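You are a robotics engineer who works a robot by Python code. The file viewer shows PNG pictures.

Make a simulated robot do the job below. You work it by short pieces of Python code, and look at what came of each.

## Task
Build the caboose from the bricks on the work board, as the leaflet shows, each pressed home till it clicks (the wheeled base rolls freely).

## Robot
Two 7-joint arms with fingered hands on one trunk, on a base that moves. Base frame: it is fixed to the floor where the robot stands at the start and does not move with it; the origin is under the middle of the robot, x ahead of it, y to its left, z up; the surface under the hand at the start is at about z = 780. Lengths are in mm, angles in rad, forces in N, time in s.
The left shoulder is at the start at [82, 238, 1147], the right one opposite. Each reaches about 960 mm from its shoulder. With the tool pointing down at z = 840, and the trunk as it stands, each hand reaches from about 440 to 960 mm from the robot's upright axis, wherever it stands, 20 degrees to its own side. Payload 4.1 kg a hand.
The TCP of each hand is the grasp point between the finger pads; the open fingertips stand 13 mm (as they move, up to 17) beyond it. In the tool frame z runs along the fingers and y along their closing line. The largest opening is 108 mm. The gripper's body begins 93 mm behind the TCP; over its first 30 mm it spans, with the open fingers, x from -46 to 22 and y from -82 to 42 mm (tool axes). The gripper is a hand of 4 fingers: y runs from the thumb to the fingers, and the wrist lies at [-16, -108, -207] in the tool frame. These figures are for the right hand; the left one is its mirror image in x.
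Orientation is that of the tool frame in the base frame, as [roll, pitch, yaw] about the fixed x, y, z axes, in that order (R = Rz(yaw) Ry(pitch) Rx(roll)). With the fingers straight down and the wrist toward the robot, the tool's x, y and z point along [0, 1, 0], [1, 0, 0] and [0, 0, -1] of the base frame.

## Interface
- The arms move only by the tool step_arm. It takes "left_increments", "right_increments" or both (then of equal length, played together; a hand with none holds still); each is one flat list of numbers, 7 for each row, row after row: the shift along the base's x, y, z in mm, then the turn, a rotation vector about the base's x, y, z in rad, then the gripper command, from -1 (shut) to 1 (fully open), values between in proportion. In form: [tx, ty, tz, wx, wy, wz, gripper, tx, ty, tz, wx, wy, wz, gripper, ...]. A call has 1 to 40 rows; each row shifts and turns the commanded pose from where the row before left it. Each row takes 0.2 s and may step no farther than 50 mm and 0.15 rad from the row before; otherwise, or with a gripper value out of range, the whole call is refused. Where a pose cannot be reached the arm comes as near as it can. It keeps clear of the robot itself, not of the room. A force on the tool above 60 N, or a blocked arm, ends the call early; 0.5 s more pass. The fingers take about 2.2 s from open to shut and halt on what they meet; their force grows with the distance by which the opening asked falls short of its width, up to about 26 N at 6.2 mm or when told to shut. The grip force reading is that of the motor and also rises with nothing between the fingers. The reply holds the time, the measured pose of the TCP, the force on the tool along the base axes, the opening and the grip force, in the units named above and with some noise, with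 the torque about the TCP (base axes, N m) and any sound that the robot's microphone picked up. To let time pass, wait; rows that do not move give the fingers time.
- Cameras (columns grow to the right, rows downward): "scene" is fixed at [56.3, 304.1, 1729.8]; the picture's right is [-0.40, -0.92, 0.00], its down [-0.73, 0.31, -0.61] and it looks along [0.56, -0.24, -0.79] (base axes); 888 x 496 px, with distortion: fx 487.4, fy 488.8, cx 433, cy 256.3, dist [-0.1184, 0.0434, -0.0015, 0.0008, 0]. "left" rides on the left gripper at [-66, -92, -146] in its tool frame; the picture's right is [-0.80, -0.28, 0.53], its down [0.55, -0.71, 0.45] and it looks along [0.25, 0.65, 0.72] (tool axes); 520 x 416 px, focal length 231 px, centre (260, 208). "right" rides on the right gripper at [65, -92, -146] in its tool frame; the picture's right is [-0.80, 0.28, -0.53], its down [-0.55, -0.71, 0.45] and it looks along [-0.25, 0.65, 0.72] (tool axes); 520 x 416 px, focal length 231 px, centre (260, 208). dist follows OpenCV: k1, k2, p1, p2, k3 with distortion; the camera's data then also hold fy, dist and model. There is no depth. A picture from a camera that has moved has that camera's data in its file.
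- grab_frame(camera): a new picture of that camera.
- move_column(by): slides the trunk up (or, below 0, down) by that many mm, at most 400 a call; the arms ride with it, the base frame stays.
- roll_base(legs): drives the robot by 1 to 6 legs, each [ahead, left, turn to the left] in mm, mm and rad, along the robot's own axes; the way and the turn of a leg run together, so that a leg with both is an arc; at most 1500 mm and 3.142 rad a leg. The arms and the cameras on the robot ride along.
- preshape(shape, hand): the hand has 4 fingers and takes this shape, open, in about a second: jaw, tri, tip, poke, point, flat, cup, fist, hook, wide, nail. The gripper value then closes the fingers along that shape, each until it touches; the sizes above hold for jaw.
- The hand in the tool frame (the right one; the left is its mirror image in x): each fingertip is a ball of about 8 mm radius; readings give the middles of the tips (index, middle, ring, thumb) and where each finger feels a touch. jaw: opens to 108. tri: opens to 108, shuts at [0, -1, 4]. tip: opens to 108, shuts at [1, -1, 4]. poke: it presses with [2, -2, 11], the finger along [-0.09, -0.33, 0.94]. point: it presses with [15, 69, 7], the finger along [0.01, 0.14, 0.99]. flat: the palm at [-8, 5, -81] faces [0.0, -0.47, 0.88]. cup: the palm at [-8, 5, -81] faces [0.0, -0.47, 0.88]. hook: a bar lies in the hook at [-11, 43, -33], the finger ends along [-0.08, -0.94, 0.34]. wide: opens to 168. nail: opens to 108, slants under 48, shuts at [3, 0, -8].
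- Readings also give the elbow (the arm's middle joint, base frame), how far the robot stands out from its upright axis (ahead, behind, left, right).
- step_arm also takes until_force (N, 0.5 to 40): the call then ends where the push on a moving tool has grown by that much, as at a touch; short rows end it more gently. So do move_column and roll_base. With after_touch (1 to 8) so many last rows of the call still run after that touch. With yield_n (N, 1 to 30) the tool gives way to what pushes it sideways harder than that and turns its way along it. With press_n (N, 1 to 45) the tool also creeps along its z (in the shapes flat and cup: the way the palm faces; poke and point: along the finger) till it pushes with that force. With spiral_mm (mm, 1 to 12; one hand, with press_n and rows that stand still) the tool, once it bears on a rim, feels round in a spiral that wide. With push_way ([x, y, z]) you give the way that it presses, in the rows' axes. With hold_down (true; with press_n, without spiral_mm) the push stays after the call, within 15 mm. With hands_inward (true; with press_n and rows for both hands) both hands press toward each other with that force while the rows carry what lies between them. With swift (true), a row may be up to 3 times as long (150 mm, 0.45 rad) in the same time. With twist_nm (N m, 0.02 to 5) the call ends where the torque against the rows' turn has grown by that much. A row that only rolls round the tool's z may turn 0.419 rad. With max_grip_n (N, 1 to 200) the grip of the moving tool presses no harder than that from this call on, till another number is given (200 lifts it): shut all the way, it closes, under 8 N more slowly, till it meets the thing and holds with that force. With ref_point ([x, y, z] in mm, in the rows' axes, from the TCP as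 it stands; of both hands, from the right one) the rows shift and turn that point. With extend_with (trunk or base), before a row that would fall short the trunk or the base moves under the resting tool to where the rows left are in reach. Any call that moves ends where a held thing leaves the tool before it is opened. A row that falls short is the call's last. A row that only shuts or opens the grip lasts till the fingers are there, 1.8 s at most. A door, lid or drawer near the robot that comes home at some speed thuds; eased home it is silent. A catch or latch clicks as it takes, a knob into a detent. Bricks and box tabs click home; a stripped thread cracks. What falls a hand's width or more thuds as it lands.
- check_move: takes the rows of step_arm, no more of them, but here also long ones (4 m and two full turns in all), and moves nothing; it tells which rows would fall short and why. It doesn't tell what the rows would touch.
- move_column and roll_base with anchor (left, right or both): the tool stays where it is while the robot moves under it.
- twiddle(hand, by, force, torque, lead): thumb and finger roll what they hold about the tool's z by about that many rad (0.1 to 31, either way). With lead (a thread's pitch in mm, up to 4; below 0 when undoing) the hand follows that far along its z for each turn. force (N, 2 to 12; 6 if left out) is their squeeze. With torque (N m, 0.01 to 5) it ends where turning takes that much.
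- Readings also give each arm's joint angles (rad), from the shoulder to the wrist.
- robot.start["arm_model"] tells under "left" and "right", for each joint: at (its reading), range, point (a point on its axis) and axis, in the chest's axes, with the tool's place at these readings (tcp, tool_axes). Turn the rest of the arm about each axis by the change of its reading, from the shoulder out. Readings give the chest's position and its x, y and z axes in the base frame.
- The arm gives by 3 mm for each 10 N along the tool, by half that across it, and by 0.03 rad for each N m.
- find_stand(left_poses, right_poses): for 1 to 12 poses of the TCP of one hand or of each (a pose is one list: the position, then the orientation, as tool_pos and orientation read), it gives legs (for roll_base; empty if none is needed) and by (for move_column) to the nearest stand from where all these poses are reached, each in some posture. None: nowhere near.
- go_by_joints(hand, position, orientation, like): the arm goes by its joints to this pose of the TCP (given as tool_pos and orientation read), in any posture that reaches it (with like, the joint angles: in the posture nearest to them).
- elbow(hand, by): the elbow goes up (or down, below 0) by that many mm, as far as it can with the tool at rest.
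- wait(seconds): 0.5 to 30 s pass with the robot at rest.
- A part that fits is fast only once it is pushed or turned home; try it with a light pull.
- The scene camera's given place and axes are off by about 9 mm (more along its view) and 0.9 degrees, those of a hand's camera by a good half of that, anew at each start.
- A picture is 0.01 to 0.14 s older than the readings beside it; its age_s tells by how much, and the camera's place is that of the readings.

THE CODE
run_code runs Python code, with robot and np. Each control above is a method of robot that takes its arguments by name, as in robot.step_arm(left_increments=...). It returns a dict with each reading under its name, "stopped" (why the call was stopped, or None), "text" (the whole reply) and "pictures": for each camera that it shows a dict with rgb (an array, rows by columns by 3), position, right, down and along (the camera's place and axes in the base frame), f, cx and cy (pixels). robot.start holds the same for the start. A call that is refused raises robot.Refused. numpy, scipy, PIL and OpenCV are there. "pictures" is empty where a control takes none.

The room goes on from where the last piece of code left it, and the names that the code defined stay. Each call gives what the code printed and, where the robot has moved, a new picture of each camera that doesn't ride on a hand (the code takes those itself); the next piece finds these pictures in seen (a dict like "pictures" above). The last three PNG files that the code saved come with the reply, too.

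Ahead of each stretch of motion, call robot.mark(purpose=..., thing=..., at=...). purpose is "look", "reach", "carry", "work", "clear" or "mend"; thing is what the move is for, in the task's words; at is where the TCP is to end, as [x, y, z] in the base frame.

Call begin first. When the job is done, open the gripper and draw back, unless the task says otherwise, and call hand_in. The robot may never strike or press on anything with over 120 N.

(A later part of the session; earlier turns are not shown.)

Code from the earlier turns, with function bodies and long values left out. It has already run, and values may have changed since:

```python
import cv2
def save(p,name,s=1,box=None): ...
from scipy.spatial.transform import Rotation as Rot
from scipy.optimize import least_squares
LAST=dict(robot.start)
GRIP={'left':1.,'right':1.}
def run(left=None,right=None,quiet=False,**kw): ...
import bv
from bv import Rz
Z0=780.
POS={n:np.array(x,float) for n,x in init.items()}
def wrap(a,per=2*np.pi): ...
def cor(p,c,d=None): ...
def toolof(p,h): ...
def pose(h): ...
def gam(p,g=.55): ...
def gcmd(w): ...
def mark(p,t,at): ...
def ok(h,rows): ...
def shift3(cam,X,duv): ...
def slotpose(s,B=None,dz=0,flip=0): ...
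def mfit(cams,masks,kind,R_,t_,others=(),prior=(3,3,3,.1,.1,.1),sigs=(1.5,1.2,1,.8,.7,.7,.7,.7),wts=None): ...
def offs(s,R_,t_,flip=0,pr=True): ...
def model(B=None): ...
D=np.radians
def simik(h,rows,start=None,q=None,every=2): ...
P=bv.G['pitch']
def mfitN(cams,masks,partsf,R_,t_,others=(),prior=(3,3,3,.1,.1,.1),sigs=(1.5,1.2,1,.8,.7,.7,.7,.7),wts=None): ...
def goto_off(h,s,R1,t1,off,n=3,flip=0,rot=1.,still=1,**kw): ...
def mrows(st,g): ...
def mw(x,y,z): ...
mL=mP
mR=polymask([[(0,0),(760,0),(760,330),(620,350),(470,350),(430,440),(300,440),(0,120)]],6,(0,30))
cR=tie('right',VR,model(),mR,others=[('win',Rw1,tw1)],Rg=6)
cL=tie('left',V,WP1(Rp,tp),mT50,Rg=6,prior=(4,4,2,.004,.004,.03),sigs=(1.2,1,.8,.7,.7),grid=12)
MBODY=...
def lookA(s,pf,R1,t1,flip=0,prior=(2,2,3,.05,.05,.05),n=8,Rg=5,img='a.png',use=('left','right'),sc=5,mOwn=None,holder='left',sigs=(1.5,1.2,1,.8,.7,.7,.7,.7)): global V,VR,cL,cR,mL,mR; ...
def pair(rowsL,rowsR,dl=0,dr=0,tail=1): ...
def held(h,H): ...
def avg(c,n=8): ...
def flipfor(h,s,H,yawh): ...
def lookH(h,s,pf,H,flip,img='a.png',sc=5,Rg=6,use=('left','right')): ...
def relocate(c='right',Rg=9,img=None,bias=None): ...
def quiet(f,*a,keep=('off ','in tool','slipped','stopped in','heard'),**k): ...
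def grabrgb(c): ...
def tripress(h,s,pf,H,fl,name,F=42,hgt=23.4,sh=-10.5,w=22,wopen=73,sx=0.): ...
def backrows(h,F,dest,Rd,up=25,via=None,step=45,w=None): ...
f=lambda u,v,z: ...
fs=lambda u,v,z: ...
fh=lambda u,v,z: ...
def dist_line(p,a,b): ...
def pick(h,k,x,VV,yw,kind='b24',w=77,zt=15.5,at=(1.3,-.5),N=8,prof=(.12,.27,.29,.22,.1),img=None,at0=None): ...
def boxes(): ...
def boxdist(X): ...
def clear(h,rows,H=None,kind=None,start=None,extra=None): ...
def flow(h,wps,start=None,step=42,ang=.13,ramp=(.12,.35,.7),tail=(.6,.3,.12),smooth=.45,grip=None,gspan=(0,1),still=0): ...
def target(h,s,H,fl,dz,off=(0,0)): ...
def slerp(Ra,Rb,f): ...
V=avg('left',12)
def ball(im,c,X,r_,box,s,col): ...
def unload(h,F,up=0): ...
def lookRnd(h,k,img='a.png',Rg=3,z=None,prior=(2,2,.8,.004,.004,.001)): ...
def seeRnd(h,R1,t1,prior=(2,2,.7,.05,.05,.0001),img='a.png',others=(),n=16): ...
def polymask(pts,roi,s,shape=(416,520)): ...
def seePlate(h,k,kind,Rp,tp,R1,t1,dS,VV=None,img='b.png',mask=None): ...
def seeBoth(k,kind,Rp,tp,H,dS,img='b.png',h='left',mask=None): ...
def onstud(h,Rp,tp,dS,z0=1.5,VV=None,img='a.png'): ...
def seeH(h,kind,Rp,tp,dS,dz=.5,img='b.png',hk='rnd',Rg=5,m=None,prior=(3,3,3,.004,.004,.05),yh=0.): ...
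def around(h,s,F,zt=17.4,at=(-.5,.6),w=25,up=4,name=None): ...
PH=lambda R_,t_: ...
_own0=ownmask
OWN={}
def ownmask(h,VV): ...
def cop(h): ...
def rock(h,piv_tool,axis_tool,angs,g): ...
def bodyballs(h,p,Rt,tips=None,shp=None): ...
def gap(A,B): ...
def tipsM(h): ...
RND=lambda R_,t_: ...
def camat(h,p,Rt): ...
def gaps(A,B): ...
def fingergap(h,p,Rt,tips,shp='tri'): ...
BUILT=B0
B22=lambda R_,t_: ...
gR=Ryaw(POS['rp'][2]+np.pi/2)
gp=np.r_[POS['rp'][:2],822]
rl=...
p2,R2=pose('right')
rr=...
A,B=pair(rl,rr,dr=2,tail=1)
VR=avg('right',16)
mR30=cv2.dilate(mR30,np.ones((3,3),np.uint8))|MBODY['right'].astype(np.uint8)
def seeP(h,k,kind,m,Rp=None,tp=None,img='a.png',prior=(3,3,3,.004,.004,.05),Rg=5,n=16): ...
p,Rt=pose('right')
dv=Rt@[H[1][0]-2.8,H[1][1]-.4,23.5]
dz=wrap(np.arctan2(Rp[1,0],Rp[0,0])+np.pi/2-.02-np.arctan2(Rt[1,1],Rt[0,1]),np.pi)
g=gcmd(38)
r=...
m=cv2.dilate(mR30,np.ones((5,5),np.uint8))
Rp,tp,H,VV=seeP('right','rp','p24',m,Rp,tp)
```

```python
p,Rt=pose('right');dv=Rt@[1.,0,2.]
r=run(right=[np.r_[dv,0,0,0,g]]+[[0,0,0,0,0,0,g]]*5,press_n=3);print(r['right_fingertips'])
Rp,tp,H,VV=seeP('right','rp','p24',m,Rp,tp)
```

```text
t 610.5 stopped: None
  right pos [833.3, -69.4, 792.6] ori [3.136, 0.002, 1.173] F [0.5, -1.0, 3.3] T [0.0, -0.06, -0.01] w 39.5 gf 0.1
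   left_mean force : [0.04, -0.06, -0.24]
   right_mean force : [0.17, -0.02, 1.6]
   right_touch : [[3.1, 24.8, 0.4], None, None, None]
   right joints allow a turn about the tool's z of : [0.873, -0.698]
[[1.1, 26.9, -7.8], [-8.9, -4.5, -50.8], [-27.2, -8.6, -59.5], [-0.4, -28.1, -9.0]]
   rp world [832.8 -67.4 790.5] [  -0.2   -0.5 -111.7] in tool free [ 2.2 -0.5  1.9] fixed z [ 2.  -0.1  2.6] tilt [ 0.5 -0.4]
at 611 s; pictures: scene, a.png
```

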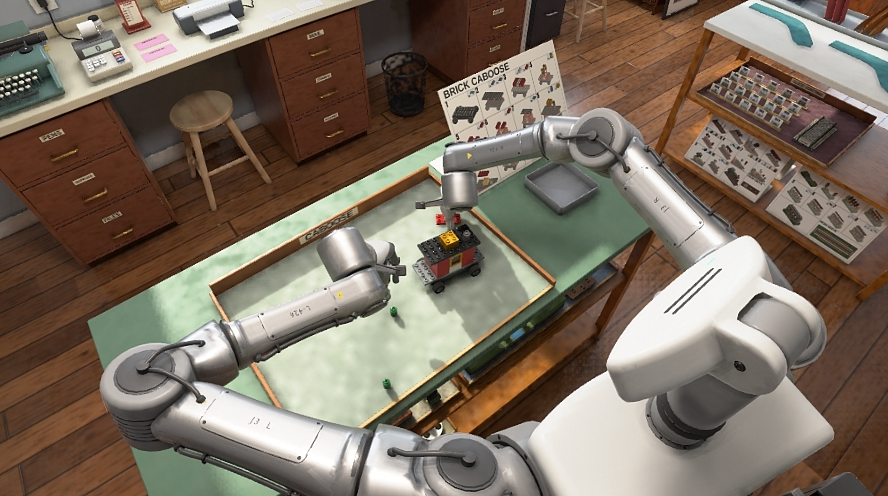

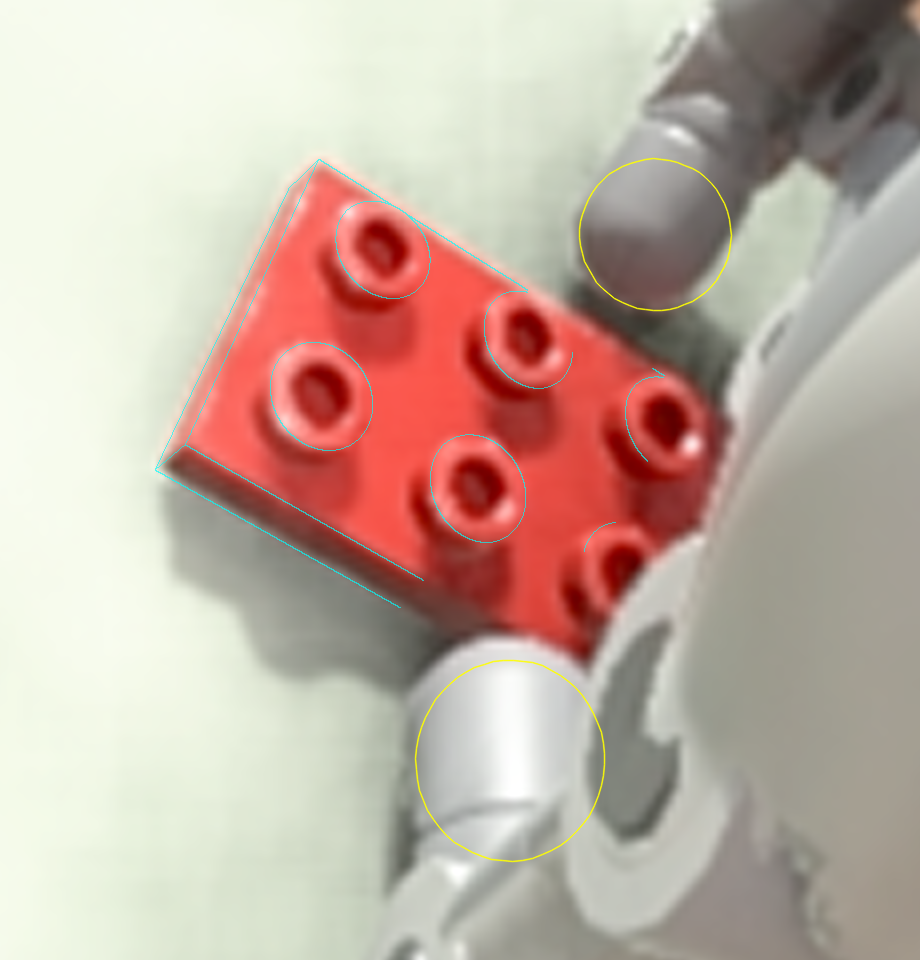

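```python
rows=np.vstack([rock('right',(1,27,1),(-1,0,0),[.022],g)]+[np.r_[np.zeros(6),g]]*2)
r=run(right=rows,press_n=3);print(r['right_fingertips'])
r=run(right=[[0,0,0,0,0,0,-1]],press_n=3,max_grip_n=5);print(r['right_fingertips'])
VR=avg('right',16);save(gam(VR,.7),'r.png',7,(170,170,330,340))
```

```text
t 611.3 stopped: None
  right pos [833.3, -69.3, 792.9] ori [3.118, -0.001, 1.168] F [0.5, -0.9, 2.8] T [-0.06, -0.07, 0.0] w 38.4 gf 0.0
   left_mean force : [-0.1, -0.11, -0.06]
   right_mean force : [0.82, -1.1, 2.76]
   right_touch : [[4.0, 25.1, 2.2], None, None, None]
   right joints allow a turn about the tool's z of : [0.873, -0.698]
[[0.8, 26.6, -6.5], [-8.9, -4.5, -50.8], [-27.2, -8.6, -59.5], [-0.4, -28.1, -9.0]]
t 612.2 stopped: None
  right pos [832.9, -69.9, 793.0] ori [3.119, -0.001, 1.168] F [0.1, -0.3, 2.2] T [-0.04, 0.03, 0.01] w 26.6 gf 4.9
   right_touch : [[1.5, 15.4, -2.2], None, None, [0.8, -16.9, -4.8]]
   right joints allow a turn about the tool's z of : [0.873, -0.698]
[[1.4, 21.4, -7.2], [-8.9, -4.5, -50.8], [-27.2, -8.6, -59.5], [-0.4, -23.4, -9.1]]
at 612 s; pictures: scene, r.png
```

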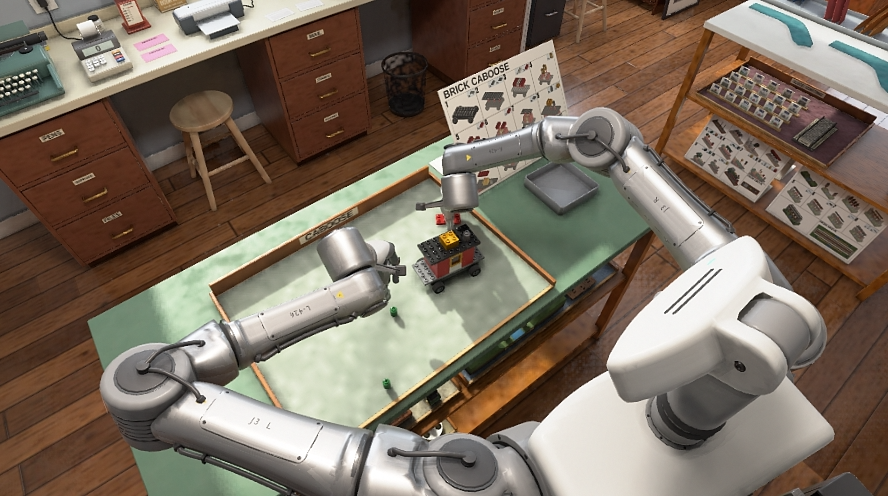

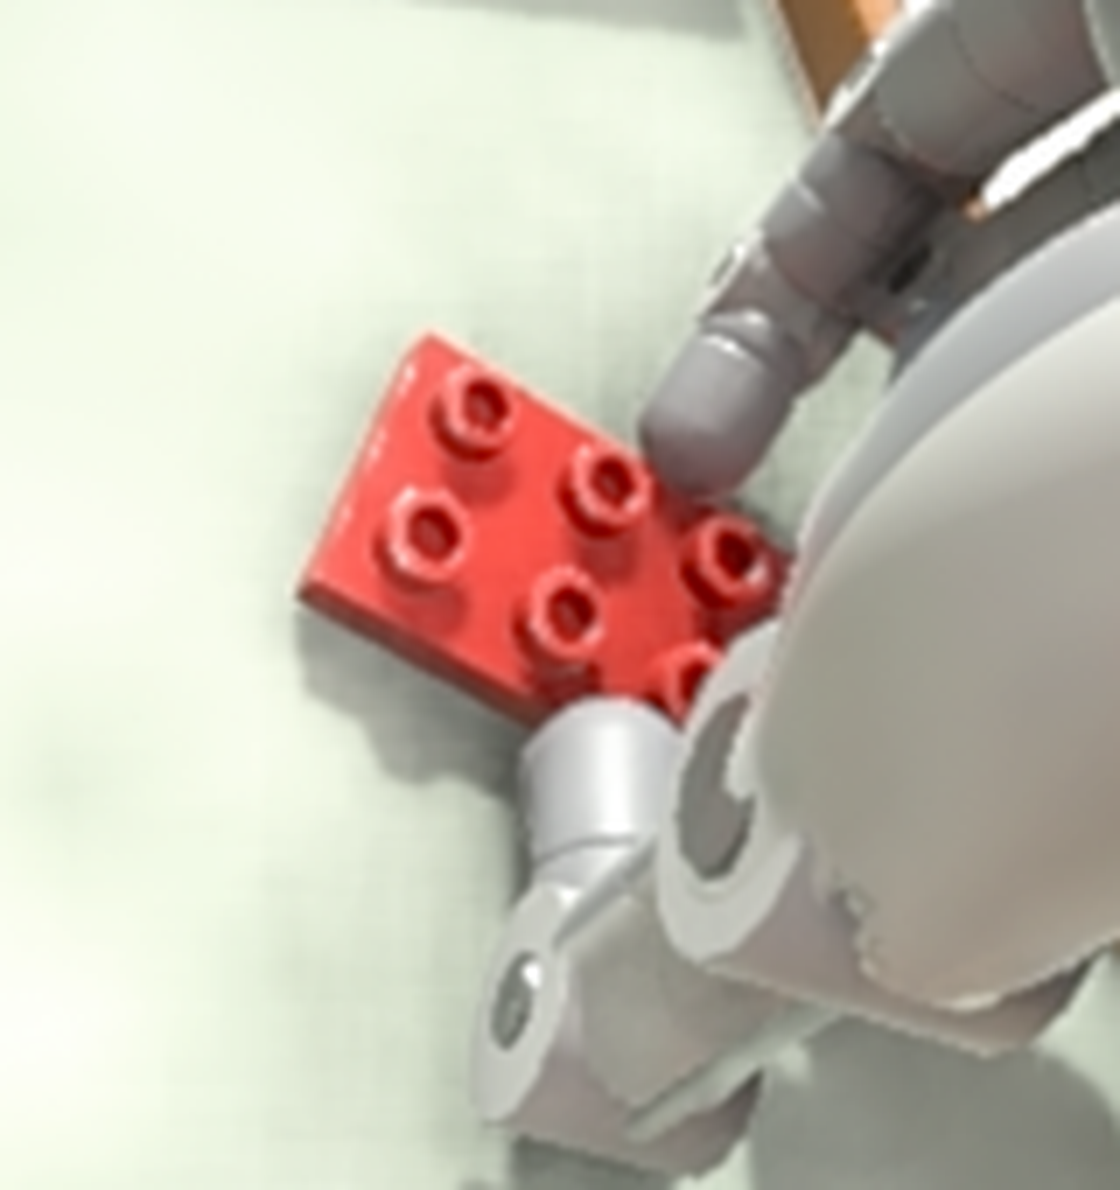

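```python
mark('carry','red 2x4 plate (cupola roof)',mw(0,0,95))
r=run(right=[[0,0,6,0,0,0,-1],[0,0,8,0,0,0,-1]]);print(r['right_fingertips'])
VR=avg('right',16);save(gam(VR,.7),'r.png',7,(170,170,330,340))
```

```text
t 613.1 stopped: None
  right pos [832.5, -69.9, 805.5] ori [3.12, 0.003, 1.17] F [-0.3, -1.1, 0.4] T [-0.03, 0.02, -0.01] w 25.2 gf 4.9
   right_touch : [[-2.8, 14.8, -0.4], None, None, [-4.5, -17.1, -0.6]]
   right joints allow a turn about the tool's z of : [1.047, -0.698]
[[1.5, 18.6, -6.9], [-8.6, -3.8, -59.7], [-26.4, -7.2, -68.4], [0.3, -21.8, -8.9]]
at 613 s; pictures: scene, r.png
```

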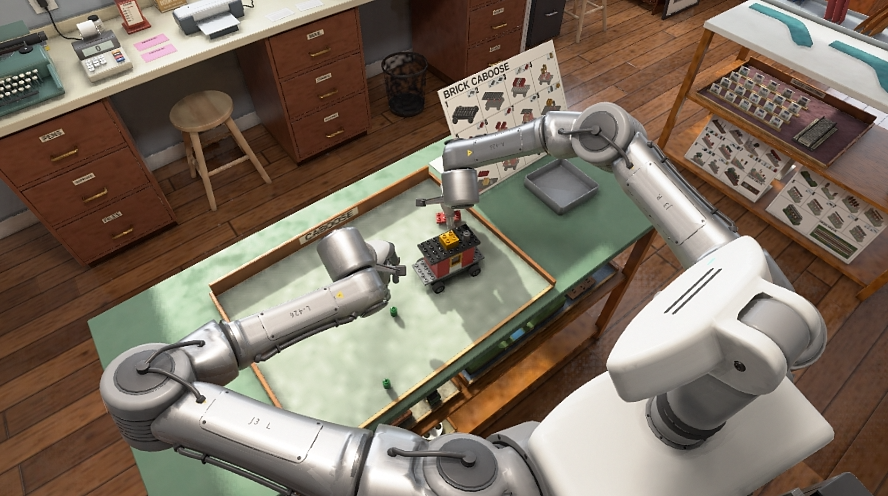

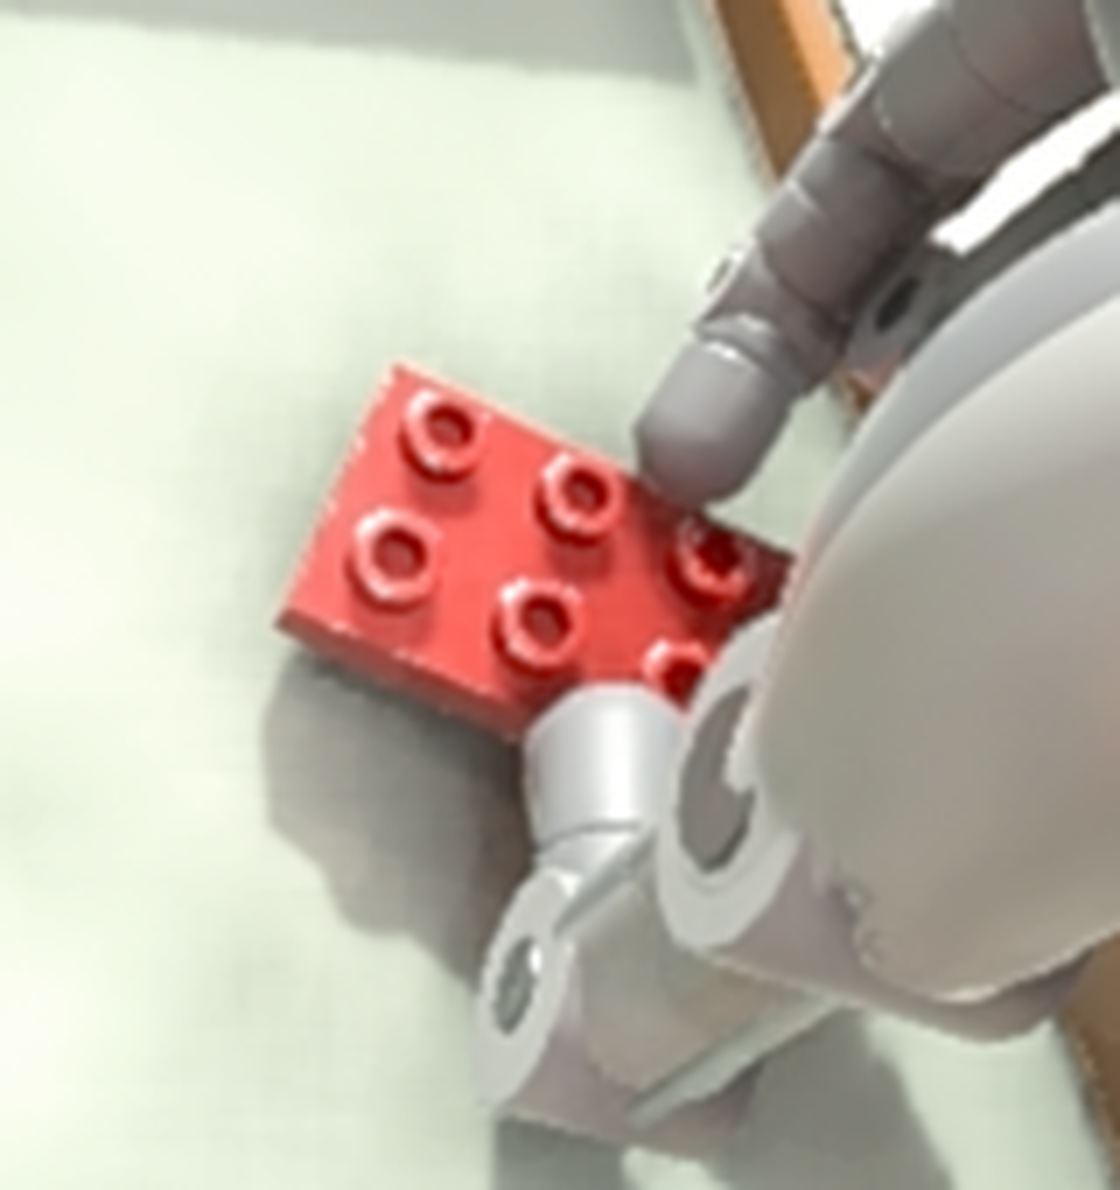

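```python
mR25=1-polymask([(960,0),(1120,0),(1120,950),(1030,1040),(930,1035),(830,1000),(750,1060),(745,1110),(690,1160),(500,1115),(475,1070),(480,950),(525,870),(520,750),(560,690),(625,675),(680,700),(710,650),(775,612),(795,540),(850,440),(825,400),(790,400),(750,490),(700,510),(645,485),(628,430),(690,330),(710,270),(800,150),(850,70)],(170,170),7)
mR25=cv2.dilate(mR25,np.ones((3,3),np.uint8))|MBODY['right'].astype(np.uint8)
p,Rt=toolof(VR,'right');c=cor(VR,'right')
UVp=np.array([((u+.5)/7-.5+170,(v+.5)/7-.5+170) for u,v in [(447,431),(398,553),(584,493),(545,619),(718,556),(400,366),(292,610),(277,624)]])
P3=np.array([(-1.5*P,.5*P,10.6),(-1.5*P,-.5*P,10.6),(-.5*P,.5*P,10.6),(-.5*P,-.5*P,10.6),(.5*P,.5*P,10.6),(-31.7,15.8,6.4),(-31.7,-15.8,6.4),(-31.7,-15.8,0)])
Rh,th=Rt@H[0],p+Rt@H[1];print(bv.proj(c,P3@Rh.T+th).round(),UVp.round())
f=lambda x:np.r_[(bv.proj(c,P3@(Rot.from_rotvec(x[3:]).as_matrix()@Rh).T+th+x[:3])-UVp).ravel(),x[:3]*.05]
s_=least_squares(f,np.zeros(6));print(s_.x,np.abs(s_.fun).max())
Rp,tp,H2,VV=seeP('right','rp','p24',mR25,Rot.from_rotvec(s_.x[3:]).as_matrix()@Rh,th+s_.x[:3],prior=(2,2,2,.1,.1,.1),Rg=0)
```

```text
[[240. 228.]
 [233. 246.]
 [259. 239.]
 [252. 257.]
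 [276. 250.]
 [232. 216.]
 [216. 252.]
 [212. 255.]] [[233. 231.]
 [226. 249.]
 [253. 240.]
 [247. 258.]
 [272. 249.]
 [227. 222.]
 [211. 257.]
 [209. 259.]]
[ 1.85 -2.31 -6.6  -0.17  0.07  0.01] 0.9217783864802982
   rp world [833.2 -69.6 798.1] [   0.1  -10.1 -110.9] in tool free [1.4 1.1 7.4] fixed z [0.8 1.9 8.5] tilt [ 0.8 -9.9]
at 613 s; pictures: a.png
```

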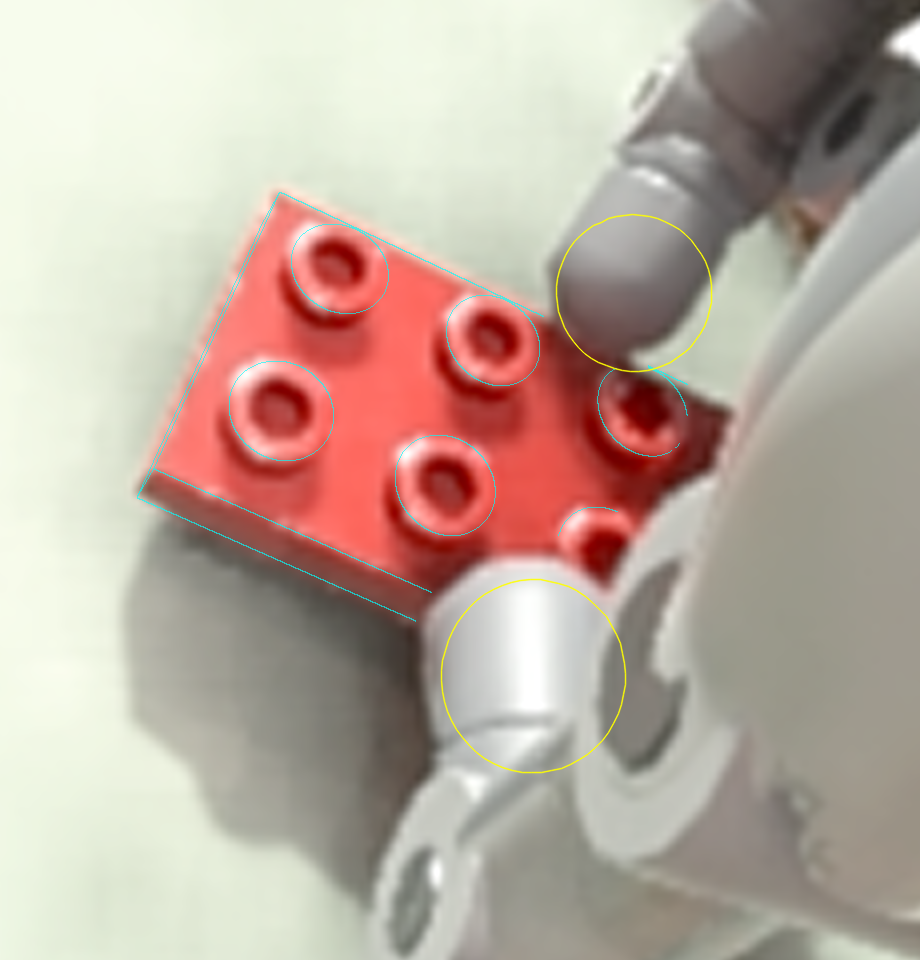

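```python
H=H2
r=run(right=[[0,0,3,0,0,0,-1],[0,0,5,0,0,0,-1],[0,0,0,0,0,0,-1],[0,0,0,0,0,0,-1]]);print(r['right_fingertips'])
Rp,tp,H2,VV=seeP('right','rp','p24',mR25,*held('right',H),prior=(2,2,2,.15,.15,.1),Rg=0)
```

```text
t 614.1 stopped: None
  right pos [830.9, -69.9, 814.0] ori [3.12, 0.003, 1.17] F [-0.6, 0.0, -0.7] T [0.03, 0.0, 0.01] w 25.0 gf 5.2
   left_mean force : [-0.01, -0.24, 0.33]
   right_mean force : [0.3, 0.43, -0.16]
   right_touch : [[-3.1, 14.7, -1.5], None, None, [-5.0, -16.3, -1.4]]
   right joints allow a turn about the tool's z of : [1.047, -0.698]
[[2.0, 19.1, -8.1], [-8.8, -2.8, -60.5], [-27.4, -5.7, -69.4], [0.3, -21.8, -8.9]]
   rp world [831.7 -67.8 807.1] [  -0.   -10.4 -111.6] in tool free [1.5 0.4 6.5] fixed z [1.3 0.9 7.4] tilt [  1.  -10.3]
at 614 s; pictures: scene, a.png
```

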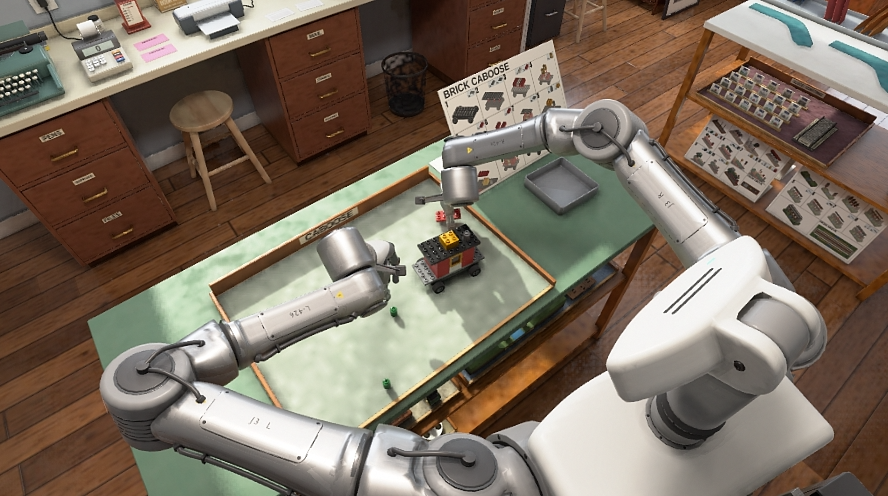

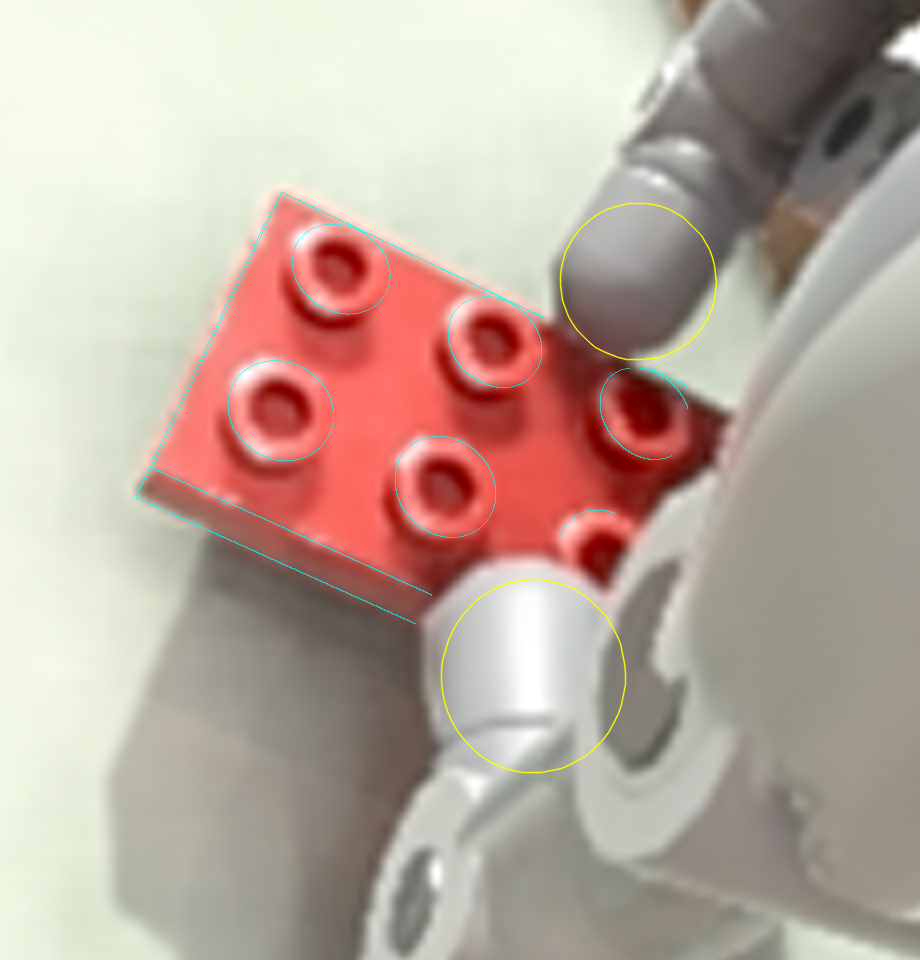

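```python
H=(H2[0],(H2[1]+H[1])/2);P24=lambda R_,t_:[('p24',R_,t_)]
fl=flipfor('right','cuproof',H,D(6));a,Ra=target('right','cuproof',H,fl,12,(0,0));p,Rt=pose('right')
rows=flow('right',[(p+[-4,2,40],slerp(Rt,Ra,.1)),((780,-42,a[2]+4),slerp(Rt,Ra,.7)),(a+[12,-3,7],Ra),(a,Ra)],step=20,ang=.07,ramp=(.15,.4,.7),tail=(.7,.4,.2,.08),smooth=.6,still=1)
print(fl,len(rows),np.degrees(np.arctan2(Ra[1,1],Ra[0,1])),ok('right',rows));simik('right',rows,every=0);clear('right',rows,H,'p24');gaps(*pair(np.zeros((1,7))+[0,0,0,0,0,0,GRIP['left']],rows,tail=0))
```

```text
0 18 4.020127842625168 True
  end q [ 2.02  0.69 -2.03  1.78 -1.97  0.68 -1.35] margin 0.54 max step 0.07
  clearance piece [74, 73, 72, 73, 74, 66, 57, 52, 48, 40, 29, 17, 15, 13, 11, 9, 9, 9]
  clearance hand  [35, 35, 37, 39, 36, 36, 39, 43, 44, 39, 26, 20, 19, 18, 15, 15, 14, 14]
  gap between hands [111, 110, 108, 105, 104, 105, 109, 114, 117, 114, 111, 110, 108, 100, 95, 93, 92, 92]
at 614 s; pictures: scene
```

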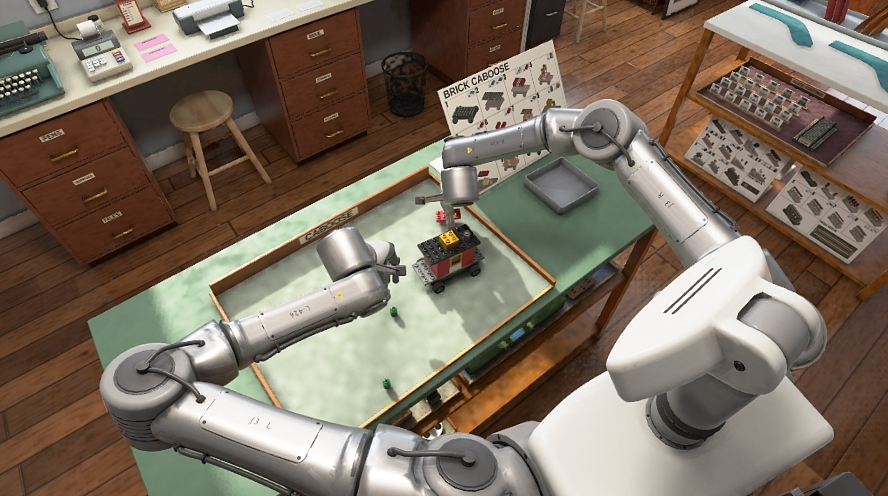

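```python
r=run(right=rows);print(r['right_fingertips']);assert not r['stopped']
OWN['right']=mR25.astype(_own0('right',VR).dtype)
R1,t1,H=quiet(lookH,'right','cuproof',P24,H,fl,sc=6,keep=('off ','in tool','slipped','tie','mfit'))
```

```text
t 618.2 stopped: None
  right pos [688.7, -4.4, 930.8] ori [3.125, -0.18, 1.648] F [-0.2, -0.2, -0.8] T [-0.01, 0.01, -0.03] w 23.4 gf 4.4
   right_touch : [[-3.3, 15.3, -0.3], None, None, [-5.3, -15.9, -1.2]]
   right joints allow a turn about the tool's z of : [6.283, -2.793]
[[2.3, 19.2, -7.8], [-8.8, -2.8, -60.5], [-27.1, -5.4, -68.8], [0.3, -21.8, -8.9]]
  tie right [-0.07  1.52 -0.11 -0.04  0.07 -0.12] sc 16 coarse [-2. -1.] 0.44/0.20
  tie left [ 0.24 -0.3  -0.93 -0.03  0.08 -0.02] sc 11 coarse [0. 0.] 0.50/0.23
  tie right [-0.07  1.52 -0.13 -0.04  0.07 -0.13] sc 17 coarse [-2. -1.] 0.44/0.20
  mfit d [-1.45  0.12  0.94 -2.9   2.18  1.  ] sd [0.07 0.05 0.07 0.16 0.19 0.14] sc [17, 25] last 0.04
  off cuproof model xyz [ 2.49  1.02 12.37] rot deg [-2.45 -2.75  1.22]
  in tool [ 1.81 -0.69  6.05] was [1.4  0.73 6.95]
at 618 s; pictures: scene, a.png
```

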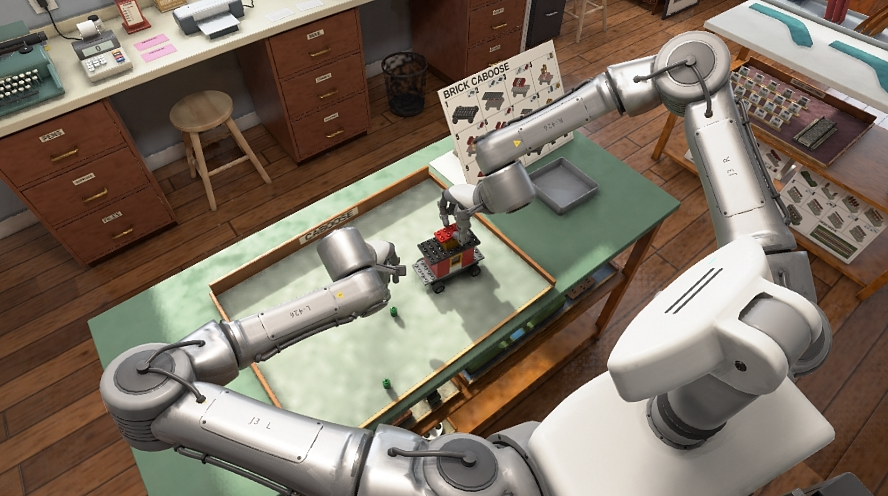

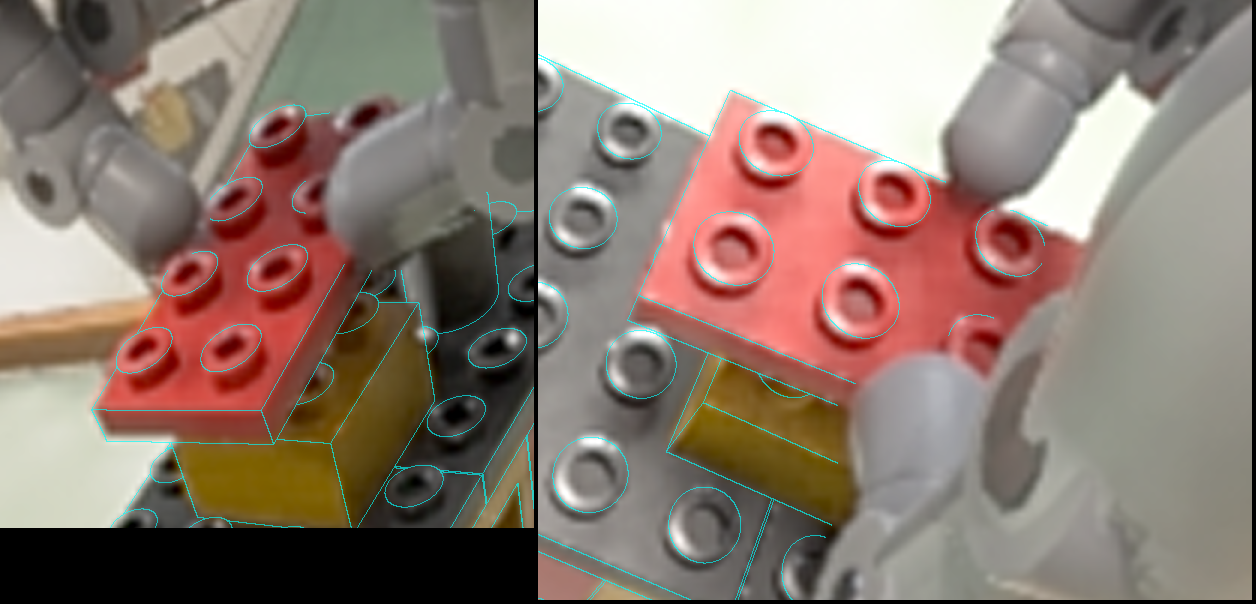

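```python
quiet(goto_off,'right','cuproof',R1,t1,[0,0,5.8],n=4,flip=fl);print(LAST.get('right_touch'),LAST['stopped'])
R1,t1,H=quiet(lookH,'right','cuproof',P24,H,fl,sc=6)
```

```text
[[-2.9, 15.1, 0.3], None, None, [-4.5, -15.5, -1.2]] None
  off cuproof model xyz [-0.62 -0.65  4.09] rot deg [ 1.3  -0.15  0.08]
  in tool [ 1.59 -0.15  7.11] was [ 1.81 -0.69  6.05]
at 620 s; pictures: scene, a.png
```

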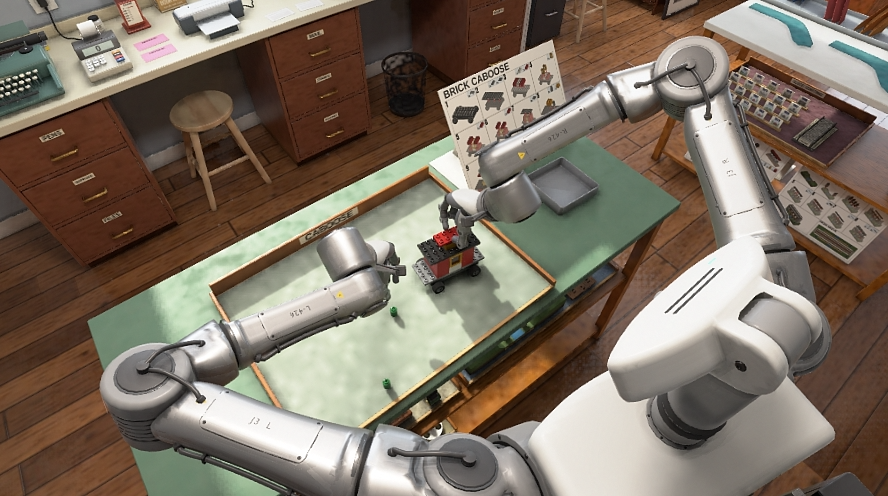

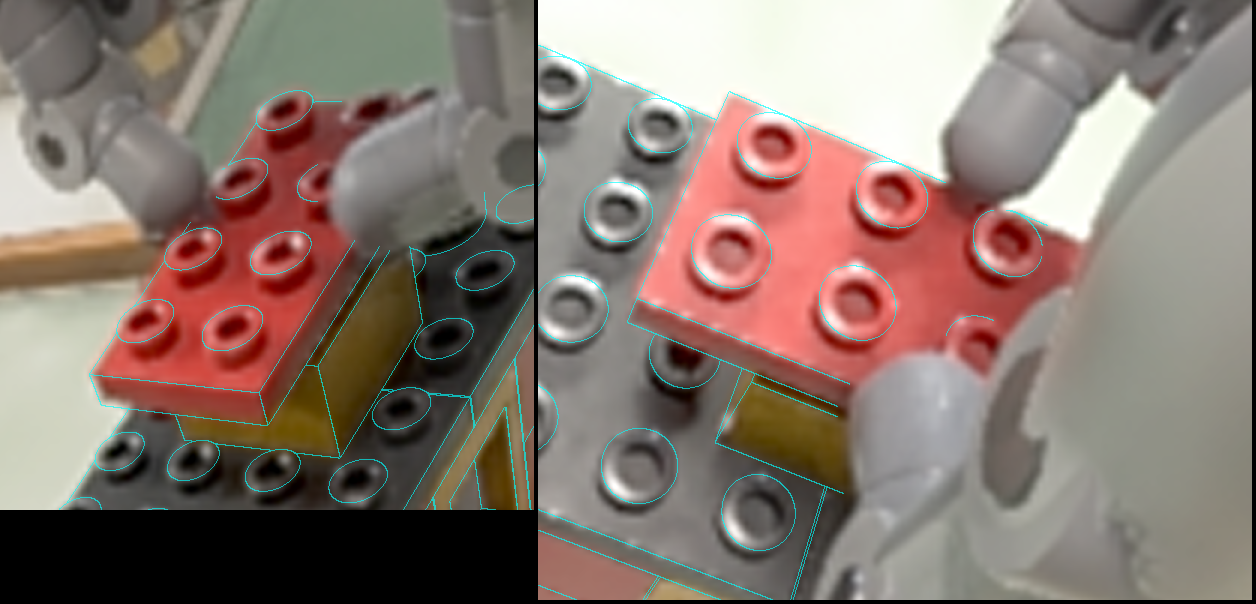

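```python
r=run(right=mrows([(.6,.65,0),(0,0,-.7),(0,0,-.6),(0,0,0)],-1),quiet=True);print(r['right_wrist_force'],r.get('right_touch'),r['stopped'])
R1,t1,H=quiet(lookH,'right','cuproof',P24,H,fl,sc=6)
```

```text
[0.8, -0.2, 2.2] [[-2.5, 16.4, 1.1], None, None, [-4.9, -16.2, -1.5]] None
  off cuproof model xyz [-0.56 -0.47  3.82] rot deg [ 0.41 -0.18  0.91]
  in tool [1.57 0.09 7.18] was [ 1.59 -0.15  7.11]
at 621 s; pictures: scene, a.png
```

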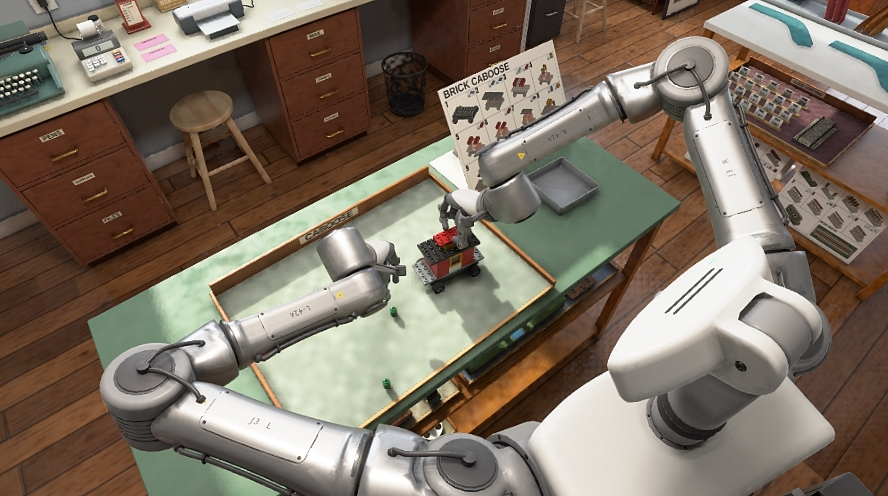

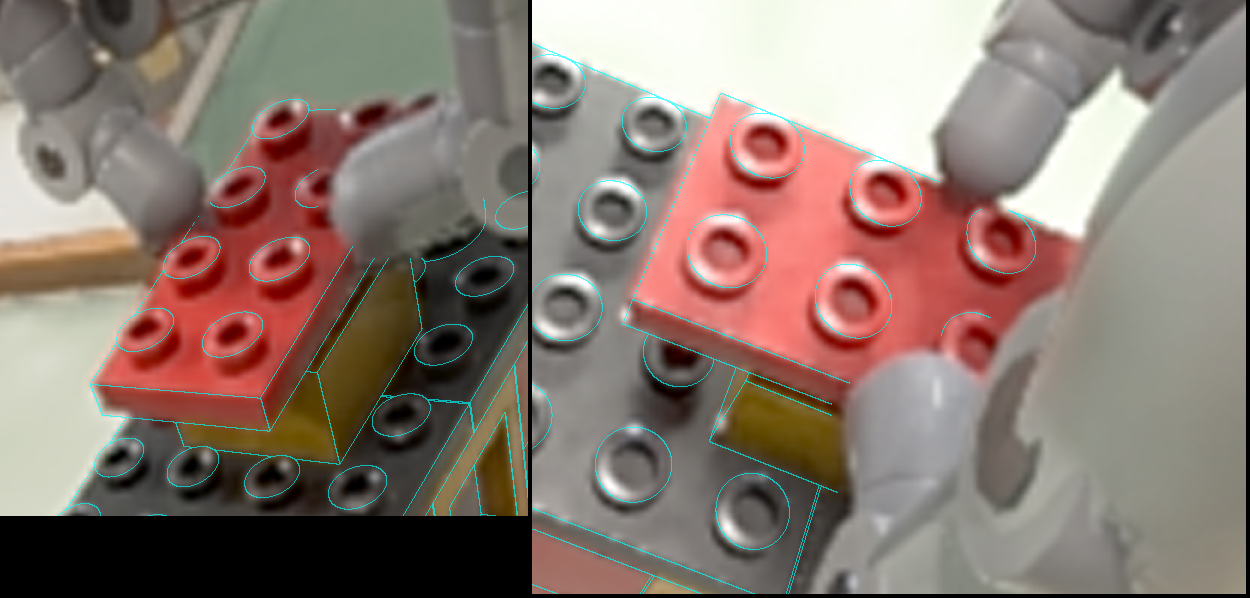

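```python
B0=list(BUILT);oth=[q for q,s_ in zip(model()[1:],BUILT) if s_!='cup']+[model()[0]]+P24(R1,t1)
Rc,tc=mfitN([cL,cR],[mL,mR],B22,*slotpose('cup'),others=oth,prior=(2,2,2,.004,.004,.02));offs('cup',Rc,tc)
Rc,tc=mfitN([cL,cR],[mL,mR],lambda R_,t_:[('p44',R_,t_)],*slotpose('roofL'),others=[q for q,s_ in zip(model()[1:],BUILT) if s_!='roofL']+P24(R1,t1),prior=(2,2,2,.02,.02,.02));offs('roofL',Rc,tc)
u=bv.proj(cL,mw(-10,-10,90))[0].astype(int);save(gam(V,.7),'l.png',14,(u[0]-35,u[1]-28,u[0]+30,u[1]+28))
```

```text
mfit d [ 0.24 -0.39  0.06 -0.02  0.06 -0.43] sd [0.24 0.21 0.36 0.22 0.22 0.55] sc [8, 8] last 0.1
  off cup model xyz [0.41 0.2  0.06] rot deg [-0.06 -0.02 -0.43]
  mfit d [-0.08  0.02  0.02  0.05  0.27 -0.14] sd [0.05 0.04 0.06 0.14 0.1  0.08] sc [14, 24] last 0.01
  off roofL model xyz [-0.03 -0.08  0.02] rot deg [-0.27  0.08 -0.14]
at 621 s; pictures: l.png
```

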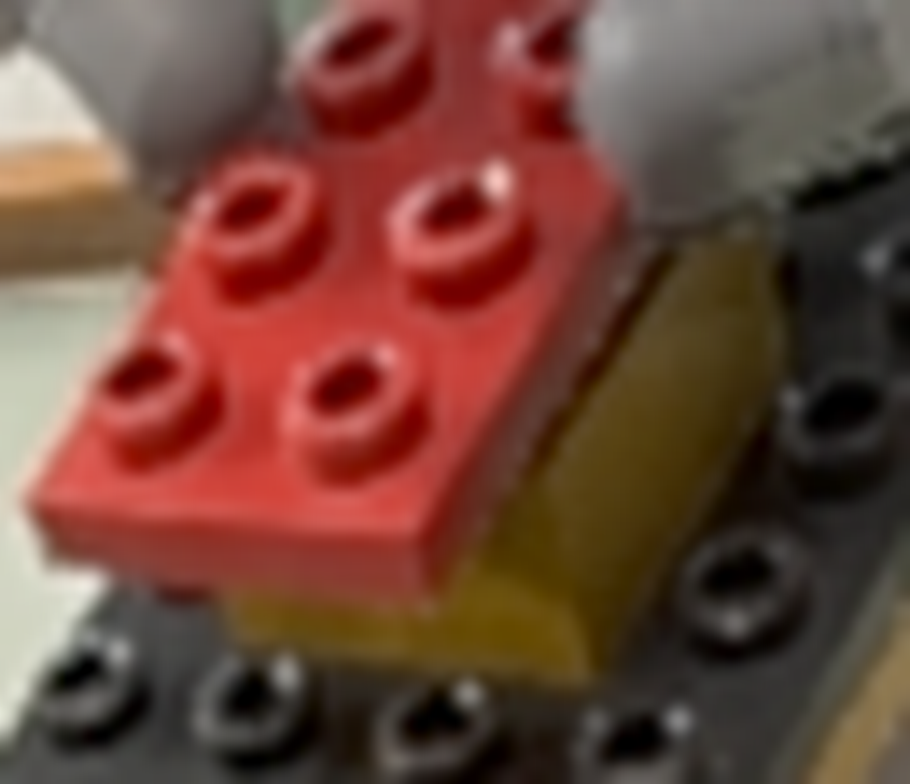

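```python
rows=mrows([(0,0,1.5),(.45,.35,.2),(.35,.25,0),(0,0,0)],-1);rows[1:3,5]=-.007
r=run(right=rows,quiet=True);print(r['right_wrist_force'],r.get('right_touch'),r['stopped'])
R1,t1,H=quiet(lookH,'right','cuproof',P24,H,fl,sc=6)
```

```text
[-0.7, 0.2, 1.1] [[-3.1, 16.1, -0.1], None, None, [-6.0, -16.3, -0.7]] None
  off cuproof model xyz [ 0.24 -0.06  4.07] rot deg [ 1.44 -1.3  -0.37]
  in tool [1.47 0.07 7.67] was [1.57 0.09 7.18]
at 622 s; pictures: scene, a.png
```

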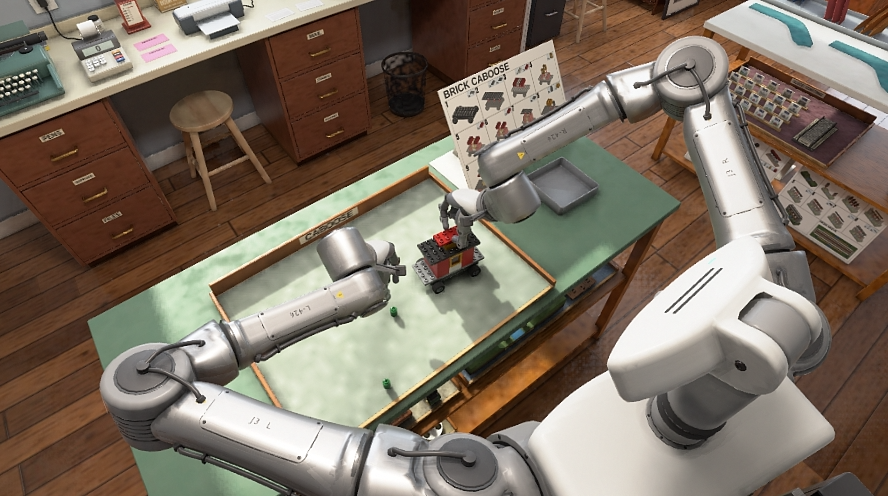

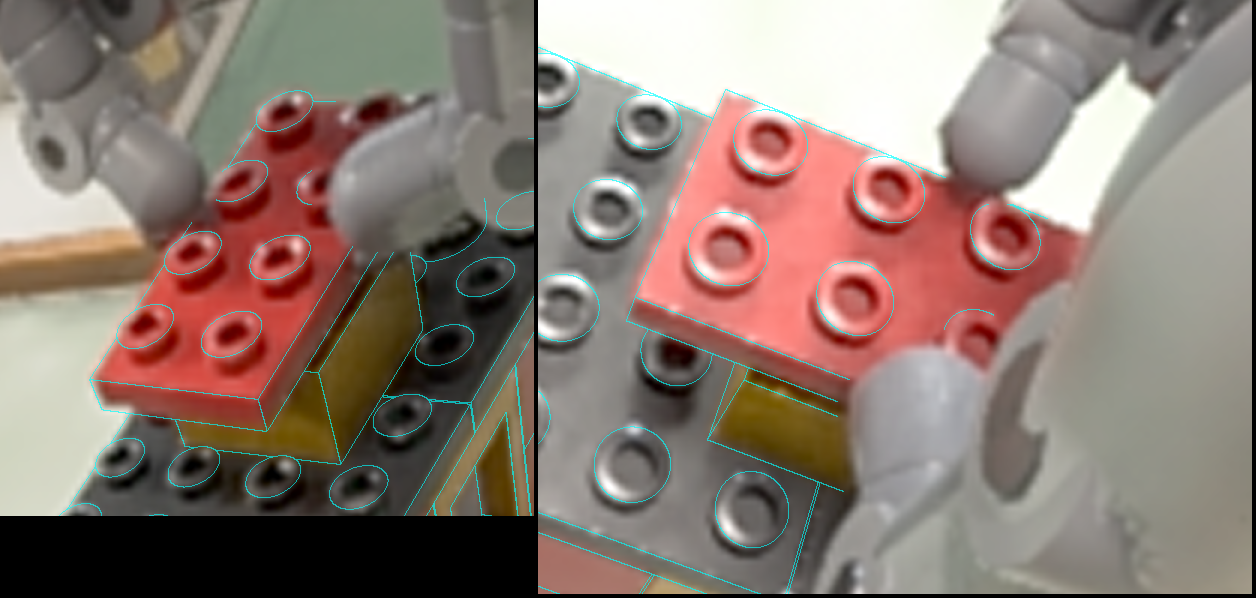

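```python
p,_=pose('right');mark('work','red 2x4 plate (cupola roof)',p-[0,0,6])
r=run(right=[[0,0,0,0,0,0,-1]]*5,press_n=7,push_way=[0,0,-1]);print(r['right_fingertips'])
R1,t1=quiet(lookA,'cuproof',P24,*slotpose('cuproof',dz=3.2,flip=fl),flip=fl,img='a.png',Rg=6,holder='right',sc=6)
```

```text
t 623.4 stopped: None
  right pos [685.8, -1.4, 920.1] ori [3.085, -0.233, 1.621] F [2.1, 0.2, 6.3] T [0.01, -0.04, 0.04] w 24.3 gf 5.1
   left_mean force : [0.06, -0.02, -0.14]
   right_mean force : [1.22, 0.01, 4.5]
   right_touch : [[-1.4, 15.5, -0.7], None, None, [-3.0, -16.3, -1.5]]
   right joints allow a turn about the tool's z of : [6.283, -2.967]
[[2.3, 19.2, -7.8], [-8.8, -2.8, -60.5], [-27.1, -5.4, -68.8], [0.3, -21.2, -8.5]]
  off cuproof model xyz [0.21 0.26 2.66] rot deg [0.18 1.92 0.  ]
at 623 s; pictures: scene, a.png
```

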